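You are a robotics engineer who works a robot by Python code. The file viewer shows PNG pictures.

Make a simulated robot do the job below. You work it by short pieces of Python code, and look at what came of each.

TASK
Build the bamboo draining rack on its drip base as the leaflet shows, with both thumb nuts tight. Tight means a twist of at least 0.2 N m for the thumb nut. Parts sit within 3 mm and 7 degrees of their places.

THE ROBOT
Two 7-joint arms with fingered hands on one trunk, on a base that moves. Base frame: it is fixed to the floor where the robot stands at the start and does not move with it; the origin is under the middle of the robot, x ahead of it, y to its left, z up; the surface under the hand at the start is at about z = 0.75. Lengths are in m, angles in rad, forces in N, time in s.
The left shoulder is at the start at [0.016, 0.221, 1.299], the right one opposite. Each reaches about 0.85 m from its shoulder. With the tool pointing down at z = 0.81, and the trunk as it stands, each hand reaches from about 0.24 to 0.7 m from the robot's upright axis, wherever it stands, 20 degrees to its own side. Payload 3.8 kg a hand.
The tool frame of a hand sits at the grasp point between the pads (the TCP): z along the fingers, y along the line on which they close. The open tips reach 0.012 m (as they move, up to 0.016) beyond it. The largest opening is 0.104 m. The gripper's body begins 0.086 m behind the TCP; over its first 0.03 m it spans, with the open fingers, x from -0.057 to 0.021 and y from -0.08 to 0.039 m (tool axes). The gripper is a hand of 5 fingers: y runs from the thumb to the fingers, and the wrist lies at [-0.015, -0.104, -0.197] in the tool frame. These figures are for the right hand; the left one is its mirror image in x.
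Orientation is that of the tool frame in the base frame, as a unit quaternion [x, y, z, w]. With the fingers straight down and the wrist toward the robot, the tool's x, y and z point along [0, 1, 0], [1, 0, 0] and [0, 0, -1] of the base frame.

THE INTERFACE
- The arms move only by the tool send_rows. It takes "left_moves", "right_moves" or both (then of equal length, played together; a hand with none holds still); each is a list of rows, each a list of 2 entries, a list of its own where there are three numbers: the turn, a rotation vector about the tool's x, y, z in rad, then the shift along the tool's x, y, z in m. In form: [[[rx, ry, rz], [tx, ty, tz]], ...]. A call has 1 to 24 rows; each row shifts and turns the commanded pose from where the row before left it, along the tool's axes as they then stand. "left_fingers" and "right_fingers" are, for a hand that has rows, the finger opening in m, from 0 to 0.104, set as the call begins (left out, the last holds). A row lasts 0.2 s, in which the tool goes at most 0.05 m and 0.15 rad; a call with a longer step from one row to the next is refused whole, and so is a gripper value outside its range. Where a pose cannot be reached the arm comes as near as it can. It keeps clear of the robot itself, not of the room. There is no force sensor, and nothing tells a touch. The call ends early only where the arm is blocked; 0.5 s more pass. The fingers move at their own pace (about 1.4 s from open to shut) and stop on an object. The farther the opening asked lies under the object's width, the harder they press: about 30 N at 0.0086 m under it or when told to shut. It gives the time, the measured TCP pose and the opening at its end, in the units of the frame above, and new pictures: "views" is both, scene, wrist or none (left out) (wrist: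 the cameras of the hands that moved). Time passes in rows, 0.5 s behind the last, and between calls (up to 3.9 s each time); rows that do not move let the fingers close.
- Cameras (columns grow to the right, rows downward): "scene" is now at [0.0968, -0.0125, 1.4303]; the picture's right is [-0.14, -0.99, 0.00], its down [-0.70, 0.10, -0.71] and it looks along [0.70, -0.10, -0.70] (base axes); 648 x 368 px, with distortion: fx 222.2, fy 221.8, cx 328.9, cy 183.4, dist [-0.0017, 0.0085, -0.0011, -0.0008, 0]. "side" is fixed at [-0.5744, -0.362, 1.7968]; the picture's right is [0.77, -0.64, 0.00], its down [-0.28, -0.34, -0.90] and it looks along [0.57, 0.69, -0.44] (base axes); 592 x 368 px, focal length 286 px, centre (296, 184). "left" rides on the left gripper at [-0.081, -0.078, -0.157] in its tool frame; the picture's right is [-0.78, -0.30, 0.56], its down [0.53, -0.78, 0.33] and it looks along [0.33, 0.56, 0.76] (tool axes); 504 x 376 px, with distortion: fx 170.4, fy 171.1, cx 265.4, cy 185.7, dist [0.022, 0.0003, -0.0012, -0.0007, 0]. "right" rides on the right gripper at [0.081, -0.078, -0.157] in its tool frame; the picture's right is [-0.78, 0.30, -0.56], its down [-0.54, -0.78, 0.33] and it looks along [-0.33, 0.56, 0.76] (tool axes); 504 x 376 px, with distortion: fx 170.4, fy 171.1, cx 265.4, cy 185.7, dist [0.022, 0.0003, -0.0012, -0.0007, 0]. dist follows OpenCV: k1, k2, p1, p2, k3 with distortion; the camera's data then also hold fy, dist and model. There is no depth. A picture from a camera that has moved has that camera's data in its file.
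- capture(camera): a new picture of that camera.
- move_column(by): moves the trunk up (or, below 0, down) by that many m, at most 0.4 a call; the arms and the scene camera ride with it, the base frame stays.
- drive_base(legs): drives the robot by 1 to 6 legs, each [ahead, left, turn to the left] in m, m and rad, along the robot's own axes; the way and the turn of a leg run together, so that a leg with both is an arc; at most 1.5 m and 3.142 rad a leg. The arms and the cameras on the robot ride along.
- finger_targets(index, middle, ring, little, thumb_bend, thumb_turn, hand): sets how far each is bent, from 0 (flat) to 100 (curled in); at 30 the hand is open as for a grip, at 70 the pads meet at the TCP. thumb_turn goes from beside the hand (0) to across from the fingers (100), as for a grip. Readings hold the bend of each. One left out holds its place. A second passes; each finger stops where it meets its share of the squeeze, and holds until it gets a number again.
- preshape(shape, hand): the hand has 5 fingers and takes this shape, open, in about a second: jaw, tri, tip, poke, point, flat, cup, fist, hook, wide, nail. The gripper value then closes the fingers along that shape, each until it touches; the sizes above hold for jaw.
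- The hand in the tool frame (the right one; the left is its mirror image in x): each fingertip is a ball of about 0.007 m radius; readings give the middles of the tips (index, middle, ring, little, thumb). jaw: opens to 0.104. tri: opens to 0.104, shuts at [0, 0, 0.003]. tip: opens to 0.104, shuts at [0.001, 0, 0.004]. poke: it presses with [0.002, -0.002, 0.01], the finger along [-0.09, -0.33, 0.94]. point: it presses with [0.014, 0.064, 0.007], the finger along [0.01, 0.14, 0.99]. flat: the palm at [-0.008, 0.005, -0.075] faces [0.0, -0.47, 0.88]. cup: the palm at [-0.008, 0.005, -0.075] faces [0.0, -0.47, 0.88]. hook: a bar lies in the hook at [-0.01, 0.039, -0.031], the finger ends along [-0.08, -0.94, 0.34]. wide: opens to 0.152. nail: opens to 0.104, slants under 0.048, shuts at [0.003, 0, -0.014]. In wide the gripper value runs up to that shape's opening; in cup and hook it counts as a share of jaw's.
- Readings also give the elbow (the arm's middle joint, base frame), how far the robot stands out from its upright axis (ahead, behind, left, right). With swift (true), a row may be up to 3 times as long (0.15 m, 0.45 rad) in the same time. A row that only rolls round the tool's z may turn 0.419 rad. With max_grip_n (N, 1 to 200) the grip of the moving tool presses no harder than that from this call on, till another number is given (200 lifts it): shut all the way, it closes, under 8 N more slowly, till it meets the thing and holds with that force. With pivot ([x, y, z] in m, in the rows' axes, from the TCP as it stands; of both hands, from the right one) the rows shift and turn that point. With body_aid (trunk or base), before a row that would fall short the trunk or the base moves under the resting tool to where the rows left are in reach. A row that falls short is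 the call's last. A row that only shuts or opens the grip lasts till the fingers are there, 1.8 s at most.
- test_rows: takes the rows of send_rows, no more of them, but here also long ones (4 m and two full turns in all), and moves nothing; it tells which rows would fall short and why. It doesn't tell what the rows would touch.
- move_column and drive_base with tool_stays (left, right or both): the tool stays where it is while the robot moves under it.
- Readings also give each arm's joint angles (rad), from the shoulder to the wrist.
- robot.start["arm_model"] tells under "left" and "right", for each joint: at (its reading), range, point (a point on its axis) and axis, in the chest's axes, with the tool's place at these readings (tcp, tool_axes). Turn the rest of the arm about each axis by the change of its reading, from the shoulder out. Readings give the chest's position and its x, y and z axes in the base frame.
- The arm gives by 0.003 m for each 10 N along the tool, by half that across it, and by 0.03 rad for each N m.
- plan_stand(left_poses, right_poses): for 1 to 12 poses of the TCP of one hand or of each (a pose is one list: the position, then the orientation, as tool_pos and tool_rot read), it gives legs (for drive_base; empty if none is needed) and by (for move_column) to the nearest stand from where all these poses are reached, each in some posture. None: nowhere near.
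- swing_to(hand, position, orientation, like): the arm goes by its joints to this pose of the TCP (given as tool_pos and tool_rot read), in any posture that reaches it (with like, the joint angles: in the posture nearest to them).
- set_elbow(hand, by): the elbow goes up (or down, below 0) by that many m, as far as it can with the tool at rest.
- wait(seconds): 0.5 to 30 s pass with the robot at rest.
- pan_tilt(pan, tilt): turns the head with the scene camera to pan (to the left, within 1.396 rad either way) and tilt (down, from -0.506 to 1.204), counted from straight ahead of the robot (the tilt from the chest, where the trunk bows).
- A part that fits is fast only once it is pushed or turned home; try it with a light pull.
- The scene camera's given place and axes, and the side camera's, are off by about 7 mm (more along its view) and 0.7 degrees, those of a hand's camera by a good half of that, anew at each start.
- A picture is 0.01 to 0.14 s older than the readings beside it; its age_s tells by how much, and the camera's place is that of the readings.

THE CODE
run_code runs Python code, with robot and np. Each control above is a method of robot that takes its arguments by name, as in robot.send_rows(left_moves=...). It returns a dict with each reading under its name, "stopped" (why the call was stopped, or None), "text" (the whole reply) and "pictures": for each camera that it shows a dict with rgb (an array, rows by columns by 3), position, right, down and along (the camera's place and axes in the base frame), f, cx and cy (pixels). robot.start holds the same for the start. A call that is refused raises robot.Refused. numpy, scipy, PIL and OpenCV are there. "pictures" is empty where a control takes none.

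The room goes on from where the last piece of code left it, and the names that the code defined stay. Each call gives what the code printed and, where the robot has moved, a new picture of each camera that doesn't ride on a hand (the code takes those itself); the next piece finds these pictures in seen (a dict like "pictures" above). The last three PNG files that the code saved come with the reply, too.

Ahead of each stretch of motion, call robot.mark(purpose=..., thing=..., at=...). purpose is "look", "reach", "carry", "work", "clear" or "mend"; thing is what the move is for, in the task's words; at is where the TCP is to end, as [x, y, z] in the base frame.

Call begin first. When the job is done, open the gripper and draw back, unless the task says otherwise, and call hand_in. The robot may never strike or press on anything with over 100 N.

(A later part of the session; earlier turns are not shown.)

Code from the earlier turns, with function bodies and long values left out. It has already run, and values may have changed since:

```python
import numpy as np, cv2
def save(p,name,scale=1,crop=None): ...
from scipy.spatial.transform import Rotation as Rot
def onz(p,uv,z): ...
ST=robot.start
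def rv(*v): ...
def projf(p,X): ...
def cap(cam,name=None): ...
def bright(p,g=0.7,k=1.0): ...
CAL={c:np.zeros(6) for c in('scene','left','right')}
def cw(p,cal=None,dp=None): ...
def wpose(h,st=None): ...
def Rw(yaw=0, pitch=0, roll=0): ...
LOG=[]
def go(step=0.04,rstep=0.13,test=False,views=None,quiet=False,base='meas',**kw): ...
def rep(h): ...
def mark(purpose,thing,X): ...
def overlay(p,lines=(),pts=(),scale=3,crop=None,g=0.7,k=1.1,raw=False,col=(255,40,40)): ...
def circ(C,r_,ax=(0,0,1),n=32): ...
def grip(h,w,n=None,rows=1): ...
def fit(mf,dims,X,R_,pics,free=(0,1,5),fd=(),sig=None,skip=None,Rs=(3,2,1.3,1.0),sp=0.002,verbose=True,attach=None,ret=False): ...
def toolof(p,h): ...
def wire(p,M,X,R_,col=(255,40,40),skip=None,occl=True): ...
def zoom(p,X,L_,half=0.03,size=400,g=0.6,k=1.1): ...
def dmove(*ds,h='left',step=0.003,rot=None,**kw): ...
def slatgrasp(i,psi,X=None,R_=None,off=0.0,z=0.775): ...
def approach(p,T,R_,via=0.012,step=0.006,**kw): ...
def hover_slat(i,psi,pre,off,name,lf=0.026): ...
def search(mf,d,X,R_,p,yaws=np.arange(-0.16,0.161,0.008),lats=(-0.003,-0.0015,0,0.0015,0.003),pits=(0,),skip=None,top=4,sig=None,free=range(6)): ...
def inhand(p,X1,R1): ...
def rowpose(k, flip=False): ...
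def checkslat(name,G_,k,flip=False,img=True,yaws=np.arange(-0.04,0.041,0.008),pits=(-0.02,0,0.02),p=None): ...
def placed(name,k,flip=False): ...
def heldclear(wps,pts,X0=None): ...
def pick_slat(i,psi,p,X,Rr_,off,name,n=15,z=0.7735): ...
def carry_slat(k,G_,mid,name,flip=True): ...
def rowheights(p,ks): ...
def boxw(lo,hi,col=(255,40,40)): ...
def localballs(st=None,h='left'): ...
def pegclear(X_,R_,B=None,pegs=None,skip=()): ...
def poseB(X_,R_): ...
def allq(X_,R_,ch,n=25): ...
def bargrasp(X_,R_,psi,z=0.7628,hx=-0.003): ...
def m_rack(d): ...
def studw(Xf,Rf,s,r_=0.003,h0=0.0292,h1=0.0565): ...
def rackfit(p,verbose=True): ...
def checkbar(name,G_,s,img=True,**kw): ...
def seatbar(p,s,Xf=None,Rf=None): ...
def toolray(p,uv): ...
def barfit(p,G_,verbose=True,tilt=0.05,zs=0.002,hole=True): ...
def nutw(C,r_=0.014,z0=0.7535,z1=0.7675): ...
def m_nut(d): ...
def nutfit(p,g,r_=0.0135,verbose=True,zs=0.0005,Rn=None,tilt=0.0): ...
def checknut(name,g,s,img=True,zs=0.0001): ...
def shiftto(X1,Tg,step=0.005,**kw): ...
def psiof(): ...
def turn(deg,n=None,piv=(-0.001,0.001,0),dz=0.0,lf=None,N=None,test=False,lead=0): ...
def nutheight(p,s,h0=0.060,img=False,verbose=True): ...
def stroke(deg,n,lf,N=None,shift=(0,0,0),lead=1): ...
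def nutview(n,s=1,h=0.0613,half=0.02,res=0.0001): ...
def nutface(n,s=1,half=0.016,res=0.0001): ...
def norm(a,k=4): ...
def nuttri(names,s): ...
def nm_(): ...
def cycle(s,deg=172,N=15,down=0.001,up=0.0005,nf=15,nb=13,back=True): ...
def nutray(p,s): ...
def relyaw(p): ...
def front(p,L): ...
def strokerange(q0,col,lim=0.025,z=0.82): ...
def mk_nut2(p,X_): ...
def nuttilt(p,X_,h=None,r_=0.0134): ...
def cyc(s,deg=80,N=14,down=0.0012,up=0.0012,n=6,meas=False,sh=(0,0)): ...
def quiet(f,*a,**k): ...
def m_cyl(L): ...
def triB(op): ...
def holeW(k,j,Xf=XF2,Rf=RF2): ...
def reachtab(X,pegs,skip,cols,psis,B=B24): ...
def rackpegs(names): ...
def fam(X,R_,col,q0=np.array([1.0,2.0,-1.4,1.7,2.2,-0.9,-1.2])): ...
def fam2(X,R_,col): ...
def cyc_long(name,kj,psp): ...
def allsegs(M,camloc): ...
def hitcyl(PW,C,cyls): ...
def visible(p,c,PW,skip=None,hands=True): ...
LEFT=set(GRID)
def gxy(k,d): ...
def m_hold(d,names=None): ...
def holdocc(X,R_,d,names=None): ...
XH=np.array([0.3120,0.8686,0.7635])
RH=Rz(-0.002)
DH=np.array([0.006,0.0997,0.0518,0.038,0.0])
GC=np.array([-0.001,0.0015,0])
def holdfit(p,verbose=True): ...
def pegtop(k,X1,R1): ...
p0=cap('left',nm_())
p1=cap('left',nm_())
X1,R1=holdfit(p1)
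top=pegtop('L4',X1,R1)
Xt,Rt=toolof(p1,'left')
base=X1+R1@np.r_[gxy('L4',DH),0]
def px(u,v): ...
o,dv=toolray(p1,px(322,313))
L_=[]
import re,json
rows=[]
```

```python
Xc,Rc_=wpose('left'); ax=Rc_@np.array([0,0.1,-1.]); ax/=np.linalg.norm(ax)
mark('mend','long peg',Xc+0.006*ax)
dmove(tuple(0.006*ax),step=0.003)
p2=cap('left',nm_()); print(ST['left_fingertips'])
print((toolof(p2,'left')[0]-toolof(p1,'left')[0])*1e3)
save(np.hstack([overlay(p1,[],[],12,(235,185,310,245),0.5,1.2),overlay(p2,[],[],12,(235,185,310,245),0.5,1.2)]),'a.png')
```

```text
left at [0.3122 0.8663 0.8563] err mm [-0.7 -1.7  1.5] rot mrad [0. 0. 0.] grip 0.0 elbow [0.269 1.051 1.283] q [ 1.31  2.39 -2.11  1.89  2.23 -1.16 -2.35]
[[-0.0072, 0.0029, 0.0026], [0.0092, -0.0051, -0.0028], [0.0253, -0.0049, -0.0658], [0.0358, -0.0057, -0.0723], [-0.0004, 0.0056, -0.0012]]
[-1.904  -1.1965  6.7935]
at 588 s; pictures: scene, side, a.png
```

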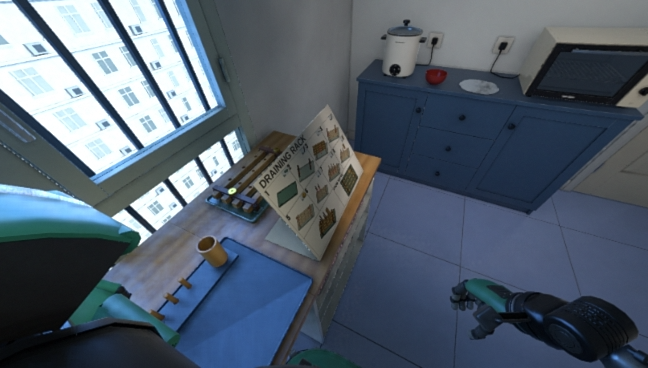

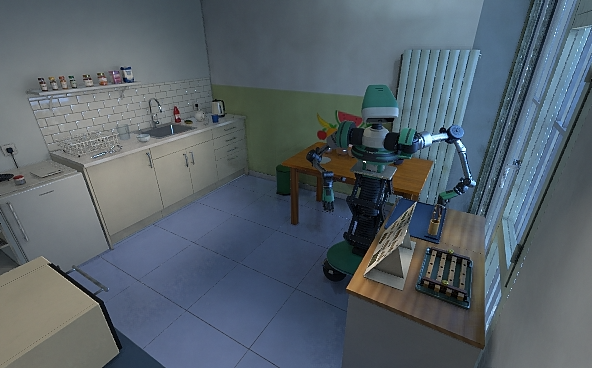

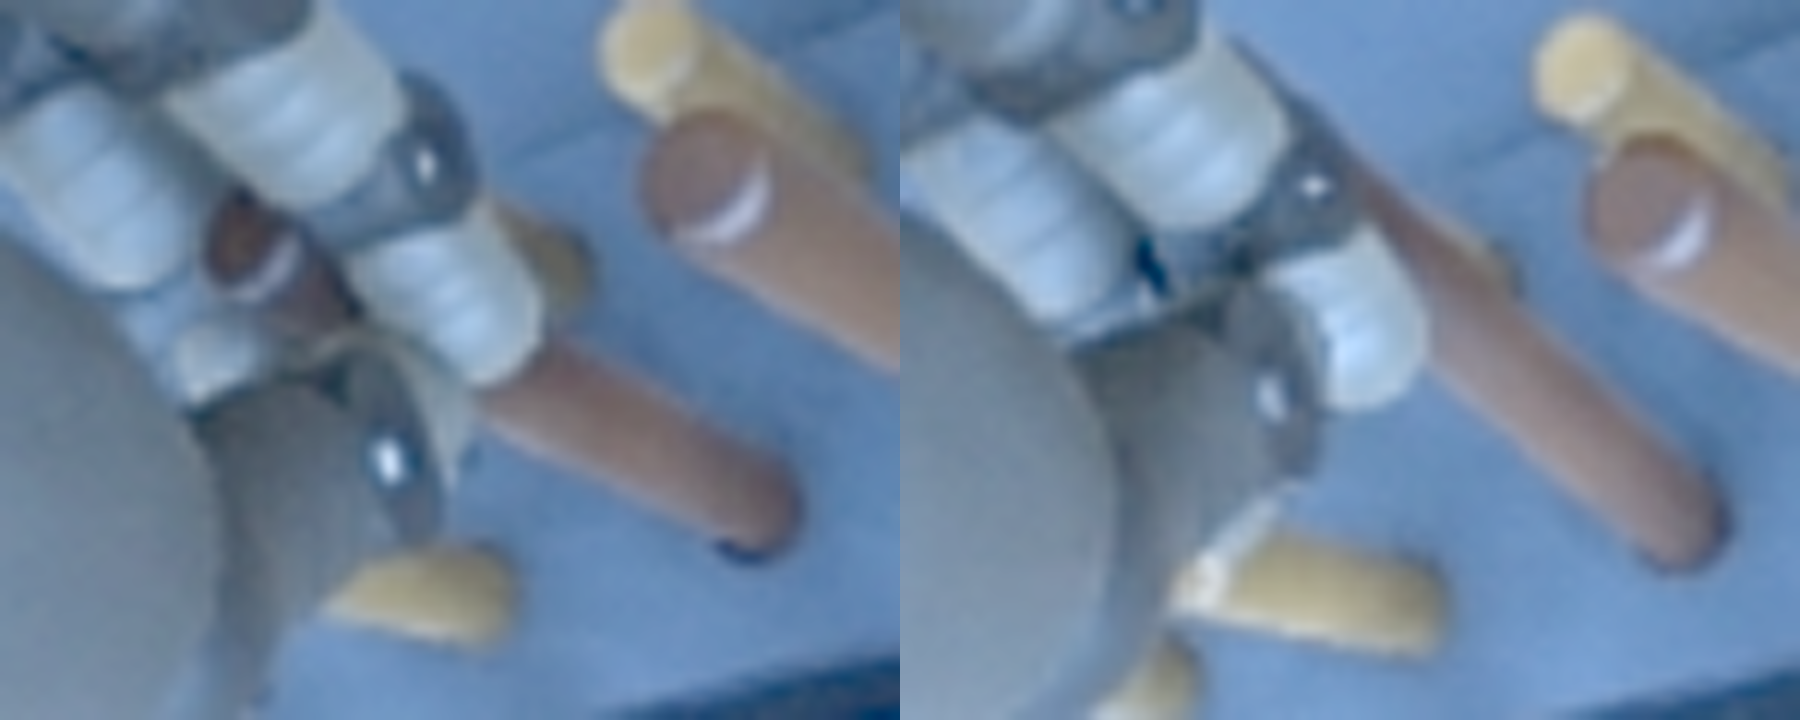

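```python
X1,R1=holdfit(p2); base=X1+R1@np.r_[gxy('L4',DH),0]; Xt,Rt=toolof(p2,'left')
L_=[]
for a in(10,15,20,25,30):
    d=Rt@np.array([0,np.sin(np.radians(a)),-np.cos(np.radians(a))]); L_.append((np.array([base+d*t for t in np.linspace(0,0.1,10)]),(0,255,0) if a==20 else (255,0,0)))
p3=cap('left'); 
save(np.hstack([overlay(p3,L_,[],9,(215,160,325,260),0.5,1.2),overlay(p3,[],[],9,(215,160,325,260),0.5,1.2)]),'a.png')
ps=cap('scene'); pd=cap('side'); prr=cap('right')
save(np.hstack([zoom(ps,base+[0,0,0.05],[],0.12,600),zoom(pd,base+[0,0,0.05],[],0.15,600)]),'b.png')
save(bright(prr),'c.png',2)
```

```text
fit d [-0.2 -0.2  0.7 -3.4  4.1 -0.6] dims [ 6.  99.7 51.8 38.   0. ] sd [0.1 0.1 0.2 0.8 1.4 0.6] n/med [(1142, 0.2)]
Traceback (most recent call last):
  File "code215", line 8, in <module>
    save(np.hstack([zoom(ps,base+[0,0,0.05],[],0.12,600),zoom(pd,base+[0,0,0.05],[],0.15,600)]),'b.png')
                                                         ~~~~^^^^^^^^^^^^^^^^^^^^^^^^^^^^^^^^
  File "code45", line 22, in zoom
    c=cw(p); u=projf(c,[X])[0]; s=np.linalg.norm(projf(c,[np.array(X)+half*c['right']])[0]-u); s=max(6,int(round(s))); sc_=size/(2*s)
  File "code15", line 7, in cw
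    cal=CAL[p['cam']] if cal is None else cal
        ~~~^^^^^^^^^^
KeyError: 'side'
at 588 s; pictures: a.png
```

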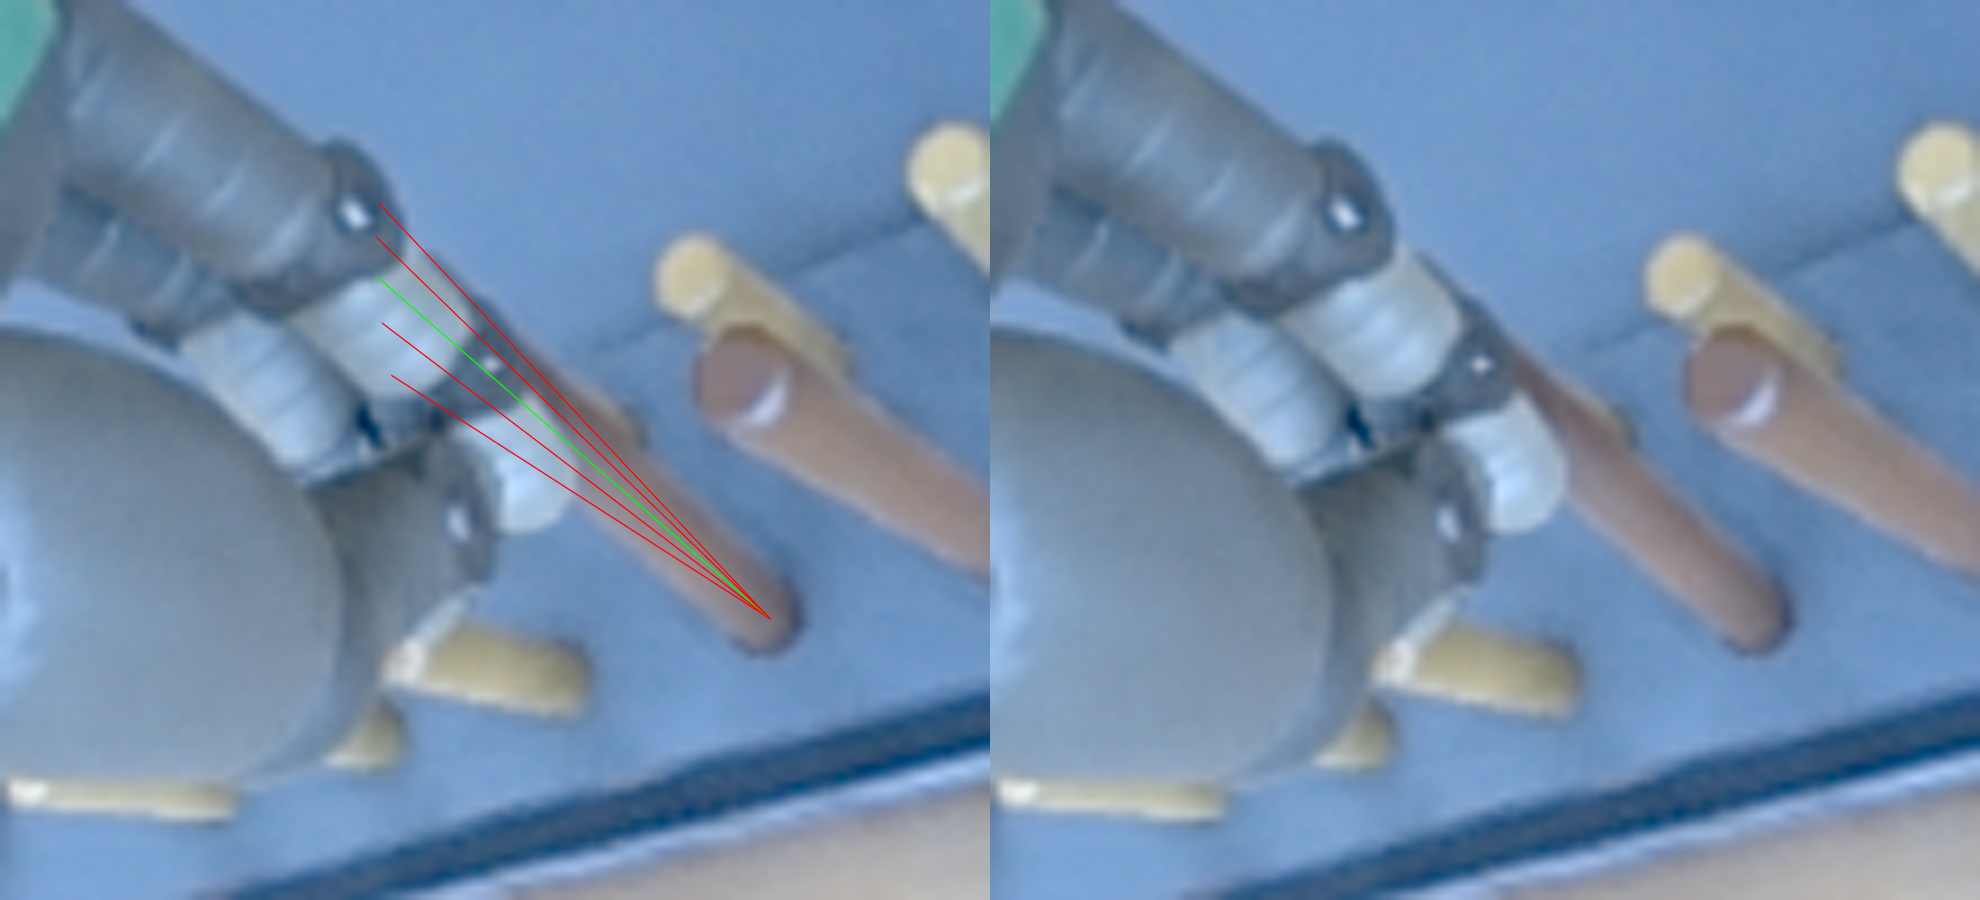

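```python
CAL['side']=np.zeros(6)
for p_ in (ps,pd,prr):
    c=cw(p_); print(p_['cam'],c['position'].round(2),projf(c,[base+[0,0,0.05]]),(base-c['position'])@c['along'])
save(np.hstack([zoom(ps,base+[0,0,0.05],[],0.12,600),zoom(pd,base+[0,0,0.05],[],0.15,600)]),'b.png')
save(bright(prr),'c.png',2)
```

```text
scene [-0.13  0.78  1.37] [[131.9489 330.1443]] 0.5174523673816104
side [ 0.32 -0.99  1.8 ] [[442.9148 213.458 ]] 1.8824739010333098
right [-0.29  0.61  1.  ] [[-13383951.6292  -7062810.9122]] 0.05877861137808262
at 588 s; pictures: b.png, c.png
```

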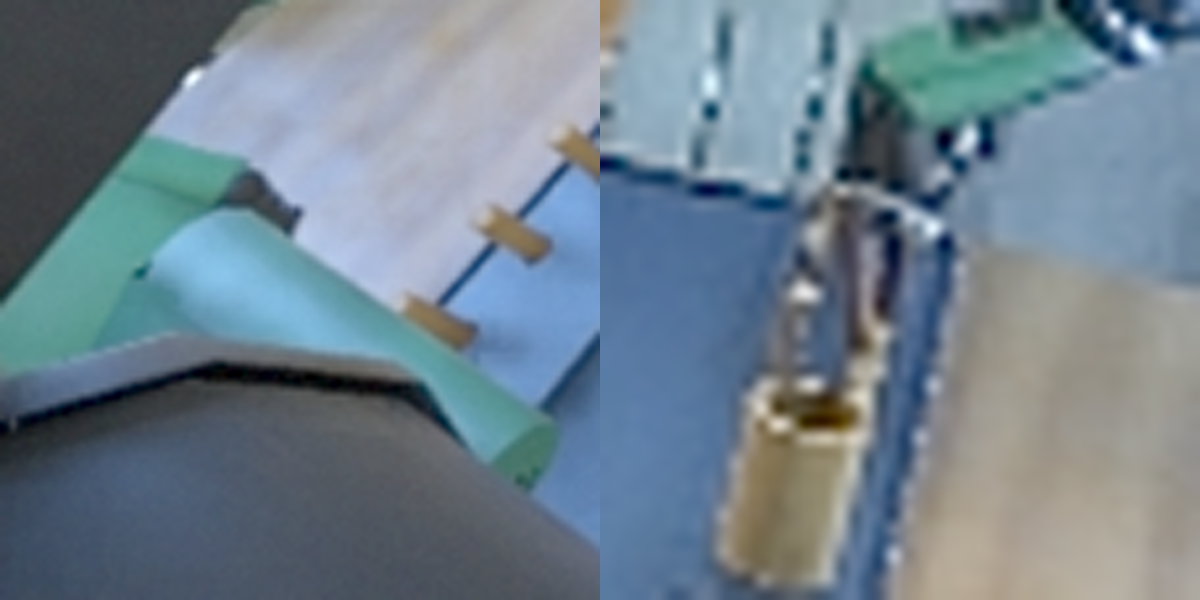

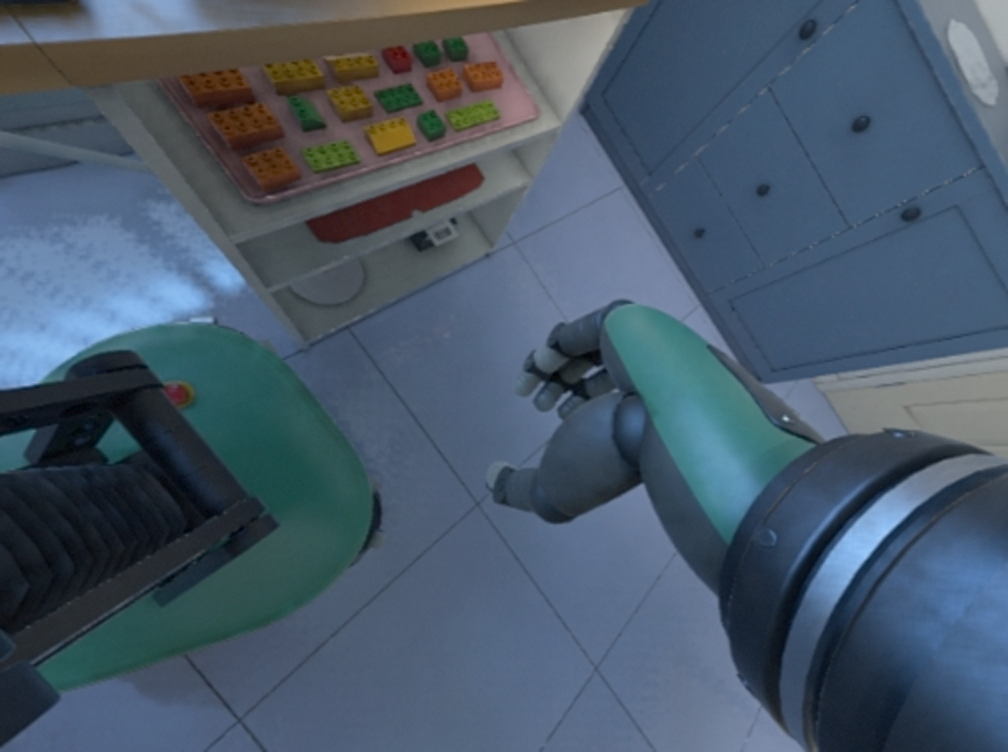

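```python
Xc,Rc_=wpose('left')
mark('mend','long peg',Xc+[0,0,0.028])
dmove((0,0,0.028),step=0.014)
grip('left',0.028)
p3=cap('left',nm_())
X1,R1=holdfit(p3); base=X1+R1@np.r_[gxy('L4',DH),0]; Xt,Rt=toolof(p3,'left')
L_=[]
for a in(10,15,20,25,30):
    d=Rt@np.array([0,np.sin(np.radians(a)),-np.cos(np.radians(a))]); L_.append((np.array([base+d*t for t in np.linspace(0,0.1,10)]),(0,255,0) if a==20 else (255,0,0)))
save(np.hstack([overlay(p3,L_,[],9,(225,160,335,260),0.5,1.2),overlay(p3,[],[],9,(225,160,335,260),0.5,1.2)]),'a.png')
```

```text
left at [0.3126 0.8657 0.8817] err mm [-0.2 -2.3 -1.1] rot mrad [0. 0. 0.] grip 0.0 elbow [0.258 1.056 1.298] q [ 1.27  2.44 -2.02  1.94  2.24 -1.21 -2.32]
left grip 0.0275 bend [60.0, 59.0, 95.0, 96.0, 59.0, 100.0] tips [[-9.2, 20.5, 3.7], [8.3, 21.1, 4.2], [24.4, -6.8, -56.1], [36.2, -9.3, -62.0], [-0.7, -22.5, 3.2]]
fit d [-0.3 -0.1 -0.5 -2.4  5.4  0.4] dims [ 6.  99.7 51.8 38.   0. ] sd [0.1 0.1 0.3 1.  1.7 1.1] n/med [(1024, 0.19)]
at 590 s; pictures: scene, side, a.png
```

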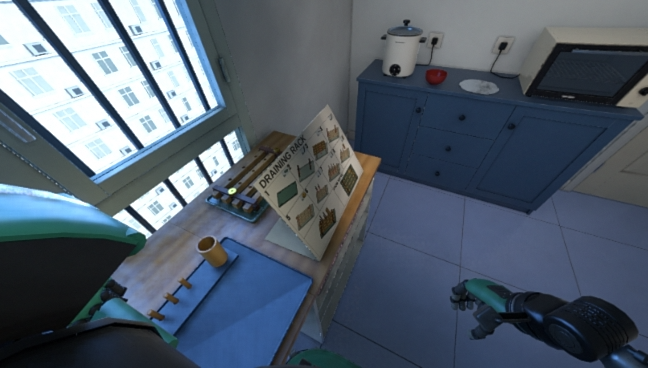

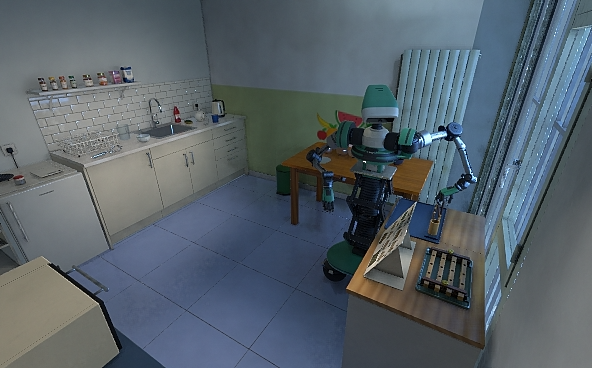

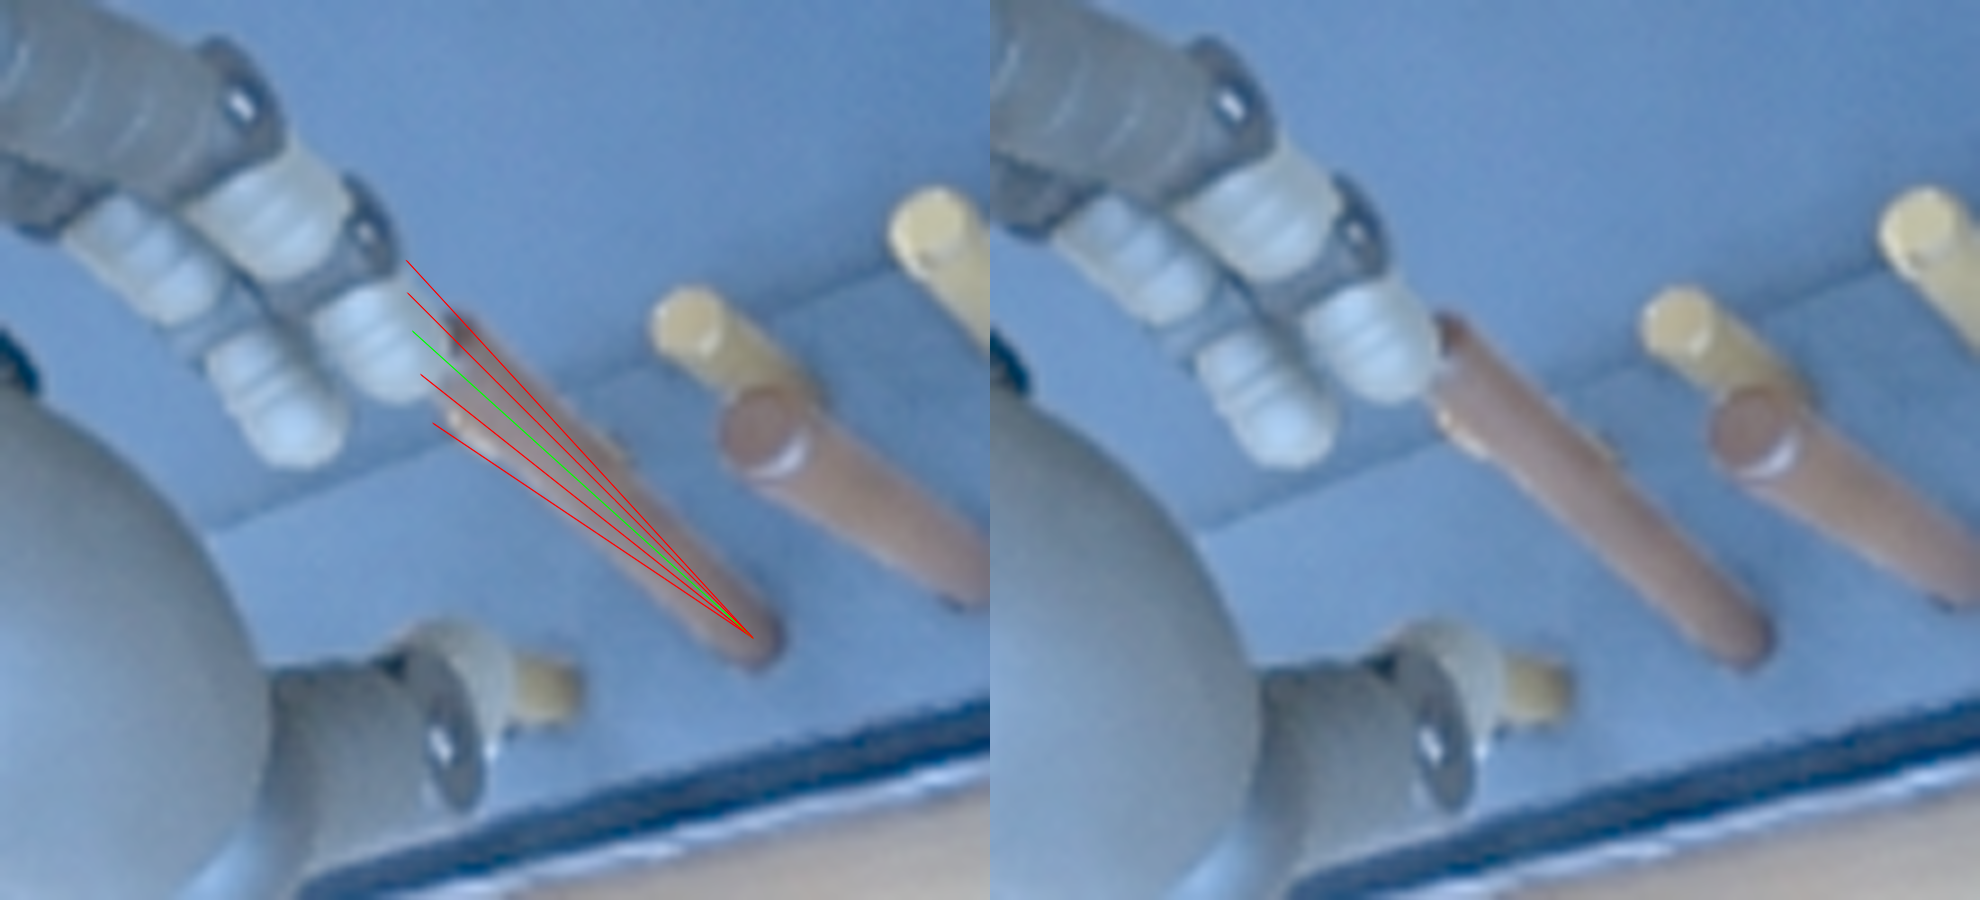

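```python
def m_peg(L,z0=0.004,top=True,bot=False):
    def f(d):
        arcs=([((0,0),0.006,d[0]-0.0013,-1,75)] if top else [])+([((0,0),0.006,0.0013,1,75)] if bot else [])
        return dict(segs=np.zeros((0,2,3)),boxes=[],cyl=[((0,0),0.006,z0,d[0]-0.003)],arcs=arcs)
    return f
def alignz(d): 
    d=np.array(d,float)/np.linalg.norm(d); a=np.cross([0,0,1.],d); s=np.linalg.norm(a); return np.eye(3) if s<1e-9 else rv(a/s*np.arctan2(s,d[2]))
for p_ in(p2,p3):
    Xh,Rh=holdfit(p_,False); dR=RH@Rh.T; c0=cw({**p_,'dp':None}) if False else None
    p_.pop('dp',None); o=cw(p_)['position']; p_['dp']=np.r_[Rot.from_matrix(dR).as_rotvec(),XH+dR@(o-Xh)-o]
    p_['cyls']=holdocc(XH,RH,DH,['L3','L2'])
b0=XH+RH@np.r_[gxy('L4',DH),0]
d=Rt@np.array([0,np.sin(np.radians(21)),-np.cos(np.radians(21))])
Xl,Rl,dl=fit(m_peg(0.1),[0.1],b0,alignz(d),[p2,p3],free=(0,1,3,4),fd=(0,),sig=[.0006,.0006,.001,.1,.1,.1,.005],Rs=(3,2,1.3,1),sp=0.001)
topl=Xl+Rl[:,2]*dl[0]; print(Xl,Rl[:,2],np.degrees(np.arccos(Rl[2,2])),topl,'in tool',(Rt.T@(topl-Xt)*1e3).round(1))
c=cw(p3); uv=np.array([225+(428.5)/9-.5,160+348.5/9-.5])
for z in(0.85,0.855,0.86,0.865): t=onz(c,[uv],z)[0]; print(t.round(4),np.linalg.norm(t-b0).round(4))
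save(np.hstack([overlay(p_,wire(p_,m_peg(0.1)(dl),Xl,Rl),[],9,(225,160,335,260),0.5,1.2) for p_ in(p2,p3)]),'a.png')
```

```text
fit d [ -0.1  -0.8   0.  -28.9  22.7   0. ] dims [97.] sd [ 0.6  0.4 17.7 26.1  2.4] n/med [(137, 0.15), (177, 0.1)]
[0.3119 0.8678 0.7635] [-0.3278 -0.0345  0.9441] 19.242861020685698 [0.2801 0.8644 0.8551] in tool [-4.  32.5 26.7]
[0.278  0.8607 0.85  ] 0.0933
[0.2805 0.8633 0.855 ] 0.0969
[0.2831 0.8659 0.86  ] 0.1008
[0.2856 0.8685 0.865 ] 0.1049
at 590 s; pictures: a.png
```

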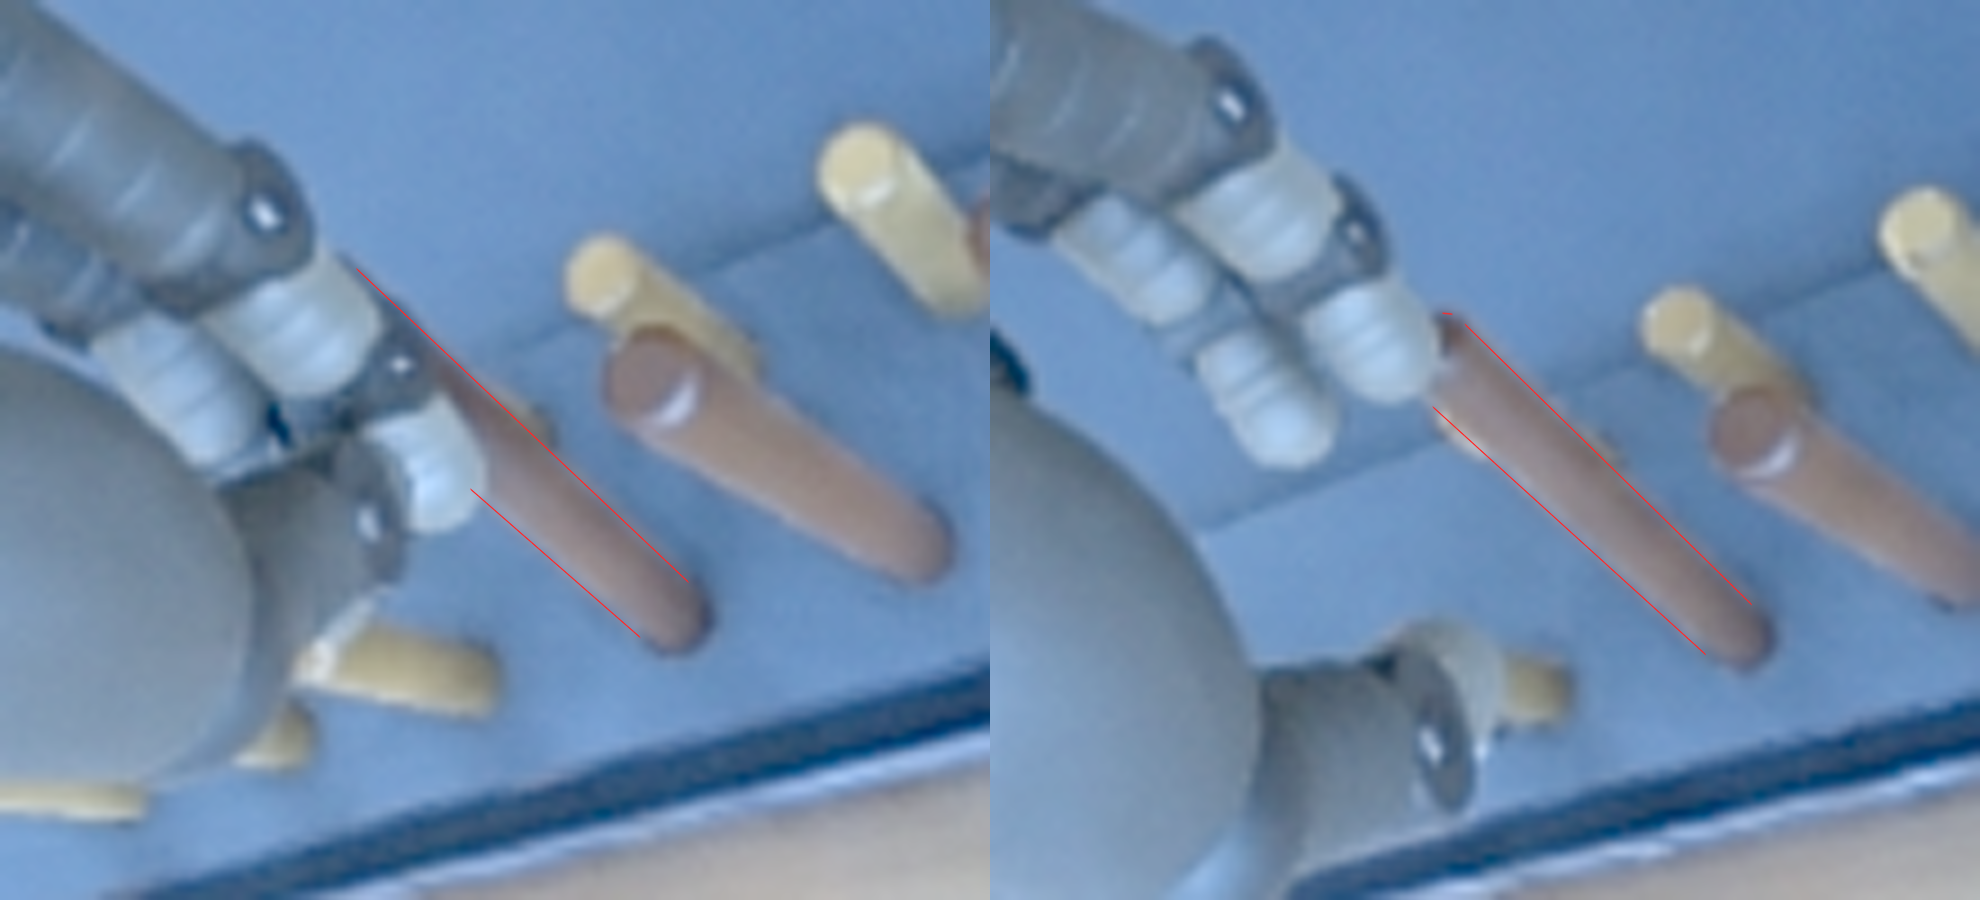

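```python
Xc,Rc_=wpose('left'); Xt,Rt=toolof(p3,'left'); c_=cw(p3)['position']
# tool position in the holder-true frame
off=Xc-(Xt+p3['dp'][3:]); print(off*1e3)
tp=np.array([0.282,0.865,0.858]); Rp=Rw(-170)
T1=np.r_[b0[:2]+(tp-b0)[:2]*0.92,0.846]-Rp@GC+off
T2=np.r_[b0[:2],0.8483]-Rp@GC+off
mark('mend','long peg',T2)
go(left=[(np.r_[T1[:2],0.877],Rp,0.017),(T1,Rp,0.011)])
p4=cap('left',nm_())
save(overlay(p4,[],[],9,(225,160,335,260),0.5,1.2),'a.png')
```

```text
[ 0.2343 -0.1048 -1.6373]
left at [0.2848 0.8663 0.8457] err mm [-1.5  1.8  1.3] rot mrad [-2.  2. -1.] grip 0.0278 elbow [0.269 1.044 1.296] q [ 1.24  2.37 -2.13  1.97  2.25 -1.05 -2.35]
at 591 s; pictures: scene, side, a.png
```

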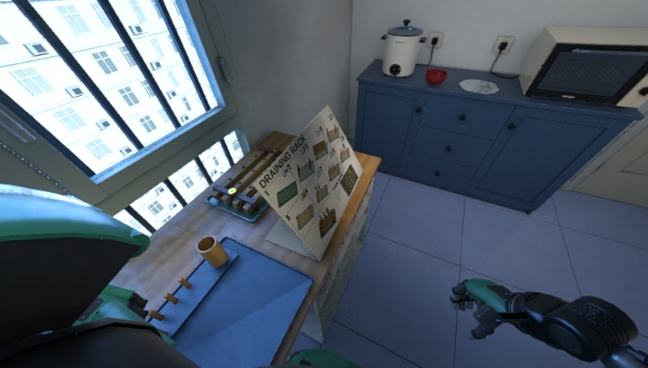

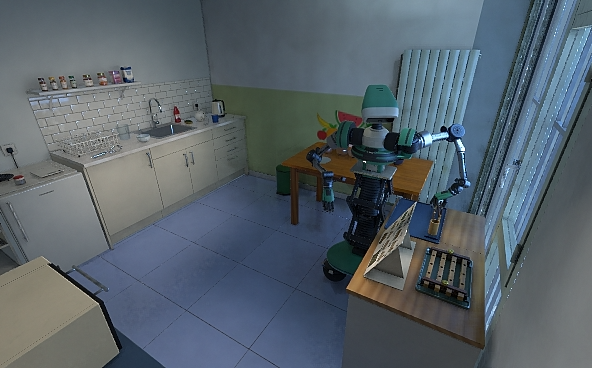

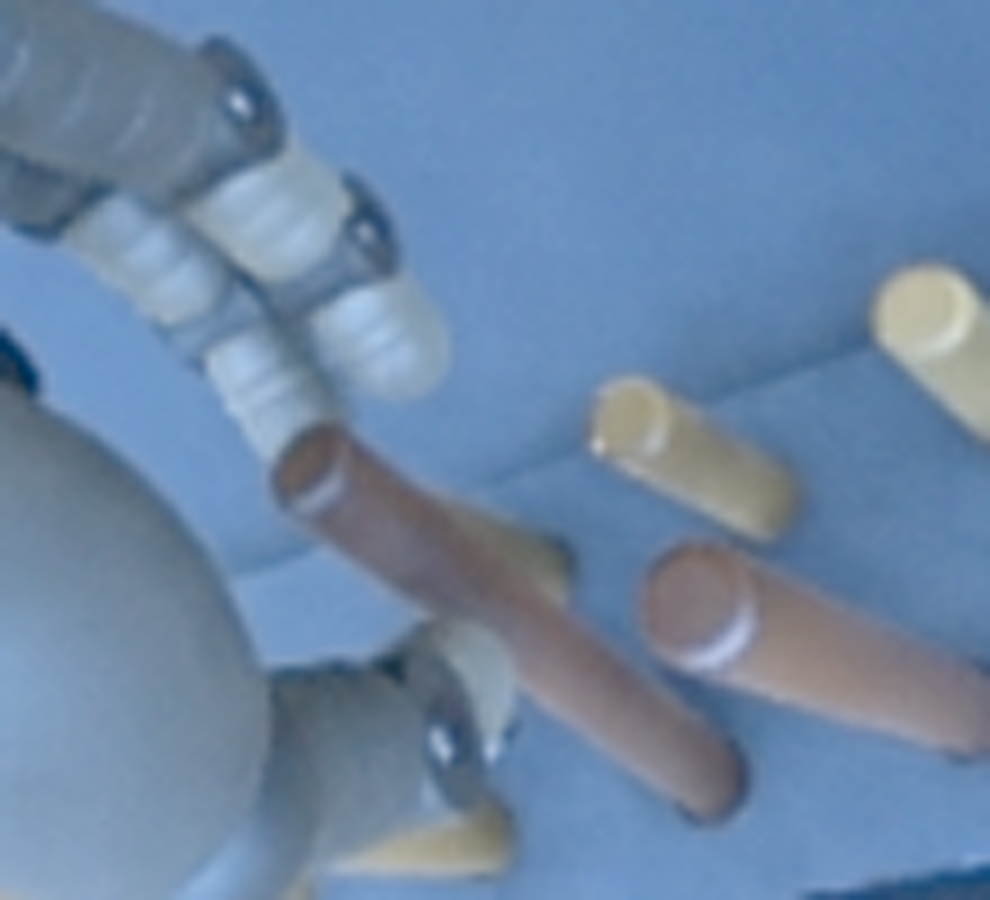

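```python
def anchorH(p_):
    p_.pop('dp',None); Xh,Rh=holdfit(p_,False); dR=RH@Rh.T; o=cw(p_)['position']; p_['dp']=np.r_[Rot.from_matrix(dR).as_rotvec(),XH+dR@(o-Xh)-o]
anchorH(p4); p4['cyls']=holdocc(XH,RH,DH,['L3','L2'])
Xl,Rl,dl=fit(m_peg(0.1),[0.099],Xl,Rl,[p2,p3,p4],free=(0,1,3,4),fd=(0,),sig=[.0006,.0006,.001,.1,.1,.1,.005],Rs=(3,2,1.3,1),sp=0.001)
Xt,Rt=toolof(p4,'left'); topl=Xl+Rl[:,2]*dl[0]; print(np.degrees(np.arccos(Rl[2,2])),topl,'in tool',(Rt.T@(topl-Xt)*1e3).round(1),'base',(Rt.T@(Xl-Xt)*1e3).round(1))
```

```text
fit d [ -0.4  -0.1   0.  -22.5  38.2   0. ] dims [100.] sd [ 0.5  0.4  8.3 10.4  0.7] n/med [(141, 0.15), (181, 0.11), (163, 0.34)]
16.960402665886637 [0.2824 0.8663 0.8591] in tool [ -1.1   4.5 -14. ] base [  3.1 -24.8  81.5]
at 591 s; pictures: none, as the robot has not moved
```

```python
Xc,Rc_=wpose('left'); off=Xc-(Xt+p4['dp'][3:]); T2=np.r_[b0[:2],0.8483]-Rp@GC+off
go(left=[(T2,Rp,0.006)],lf=0.016)
p5=cap('left',nm_()); anchorH(p5); Xt,Rt=toolof(p5,'left'); print('base in tool',(Rt.T@(b0-Xt-p5['dp'][3:])*1e3).round(1))
save(overlay(p5,wire(p5,m_hold(DH,['L4']),XH,RH),[],9,(225,160,335,260),0.5,1.2),'a.png')
```

```text
left at [0.3131 0.8674 0.8506] err mm [ 0.9 -0.1  2.7] rot mrad [-2.  2. -1.] grip 0.0139 elbow [0.276 1.04  1.292] q [ 1.26  2.35 -2.12  1.88  2.28 -1.12 -2.39]
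base in tool [-1.9  1.1 85.8]
at 593 s; pictures: scene, side, a.png
```

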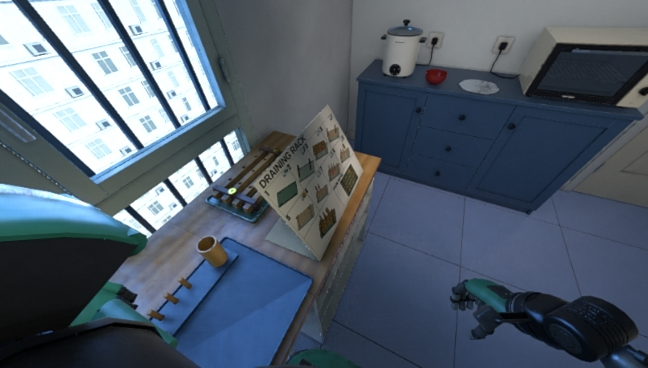

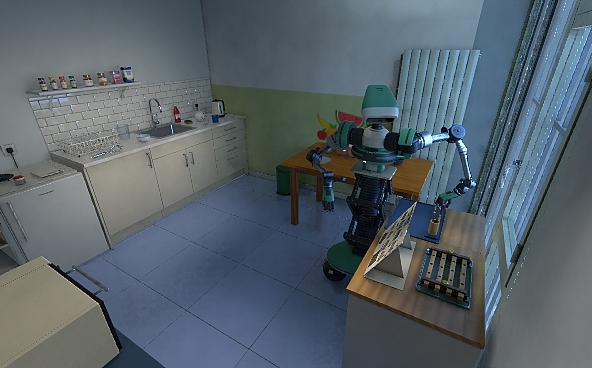

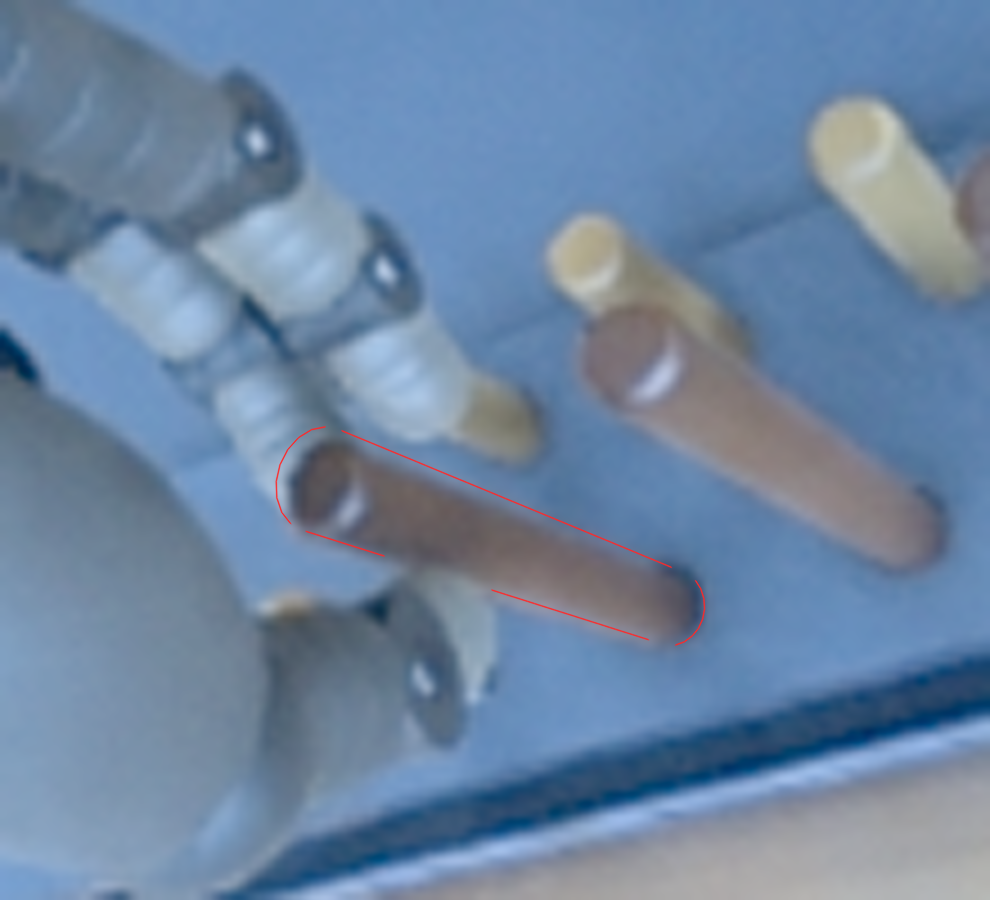

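```python
grip('left',0.004,15)
p6=cap('left',nm_()); anchorH(p6)
save(np.hstack([overlay(p_,wire(p_,m_hold(DH,['L4']),XH,RH),[],12,(235,185,310,245),0.5,1.2) for p_ in (p5,p6)]),'a.png')
```

```text
left grip 0.0062 bend [68.0, 68.0, 97.0, 98.0, 68.0, 100.0] tips [[-8.1, 9.2, 4.3], [8.3, 10.2, 3.6], [24.7, -7.3, -58.7], [36.6, -8.4, -65.3], [0.2, -9.1, 3.6]]
at 594 s; pictures: scene, side, a.png
```

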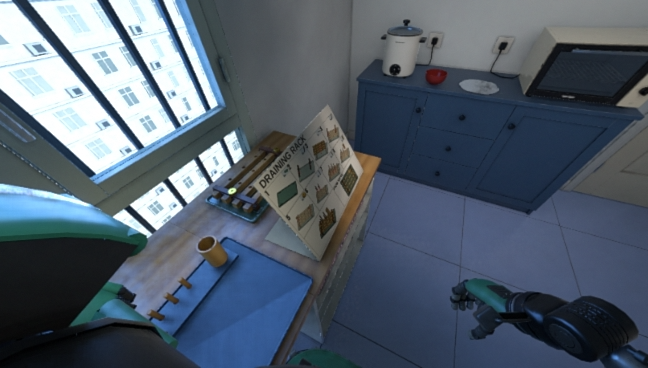

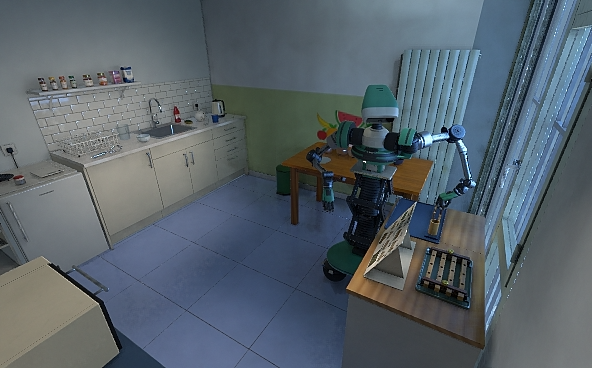

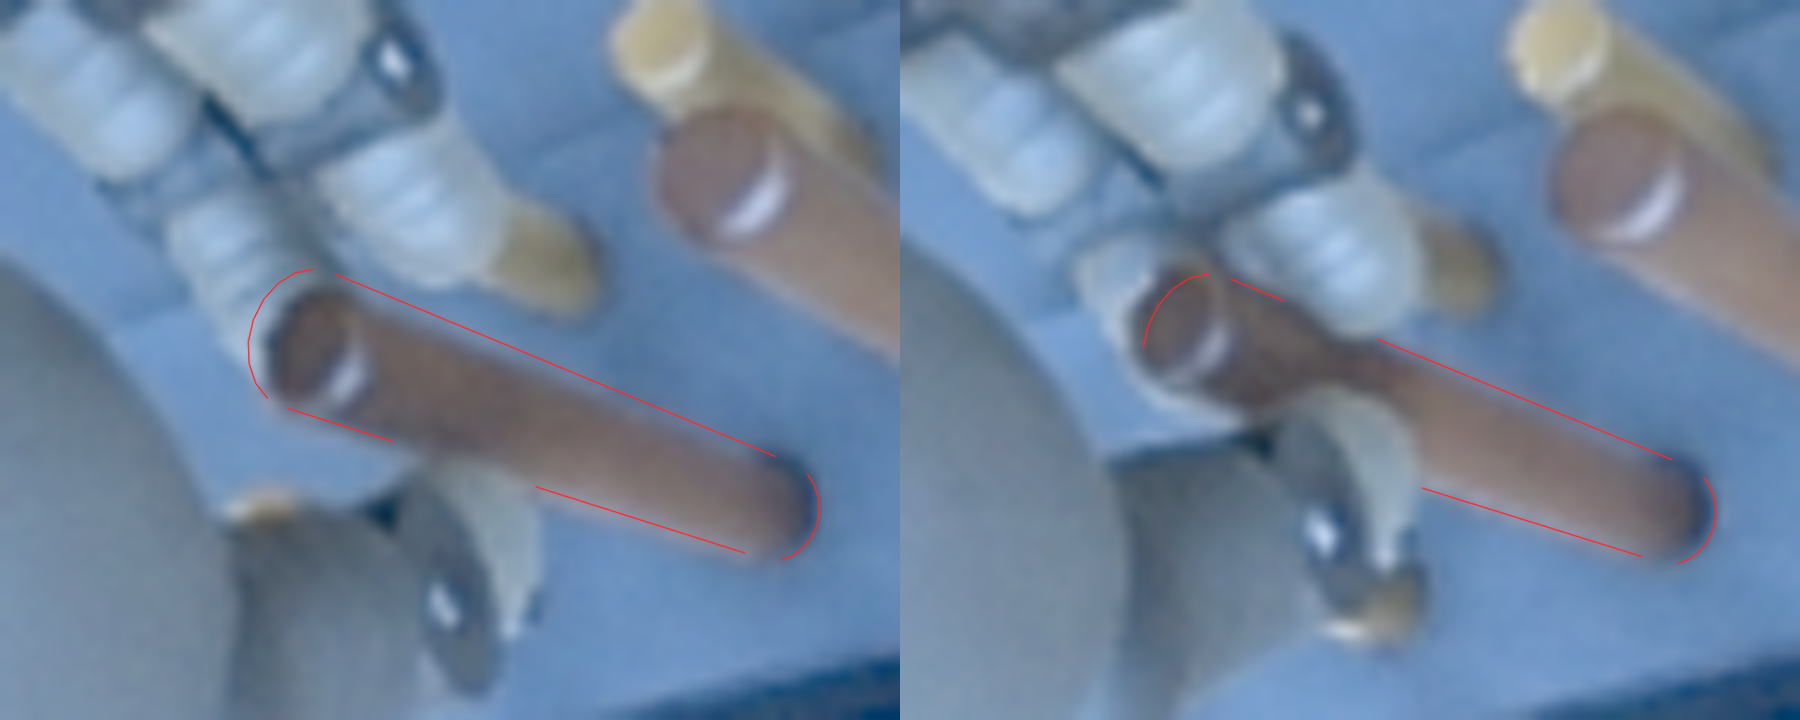

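```python
h=holeW(1,0)
mark('carry','long peg',(h[0],h[1],0.878))
dmove((0,0,0.008),(0,0,0.016),step=0.008)
p7=cap('left',nm_()); anchorH(p7); print(ST['left_fingertips'])
Xt,Rt=toolof(p7,'left')
L_=[]
for L in(0.105,0.11,0.115):
    L_.append((circ(Xt+p7['dp'][3:]+Rt@[-0.0015,0.0012,-0.014+L-0.0013],0.006),(0,255,0)))
save(np.hstack([overlay(p7,L_,[],12,(240,190,320,250),0.5,1.2),overlay(p7,[],[],12,(240,190,320,250),0.5,1.2)]),'a.png')
```

```text
left at [0.3129 0.8674 0.8727] err mm [ 0.7 -0.   0.8] rot mrad [0. 0. 0.] grip 0.0065 elbow [0.267 1.046 1.302] q [ 1.23  2.4  -2.04  1.92  2.28 -1.16 -2.37]
[[-0.0079, 0.0086, 0.0042], [0.0083, 0.0102, 0.0036], [0.0249, -0.0042, -0.0653], [0.0371, -0.0067, -0.07], [-0.0002, -0.0073, 0.0021]]
at 595 s; pictures: scene, side, a.png
```

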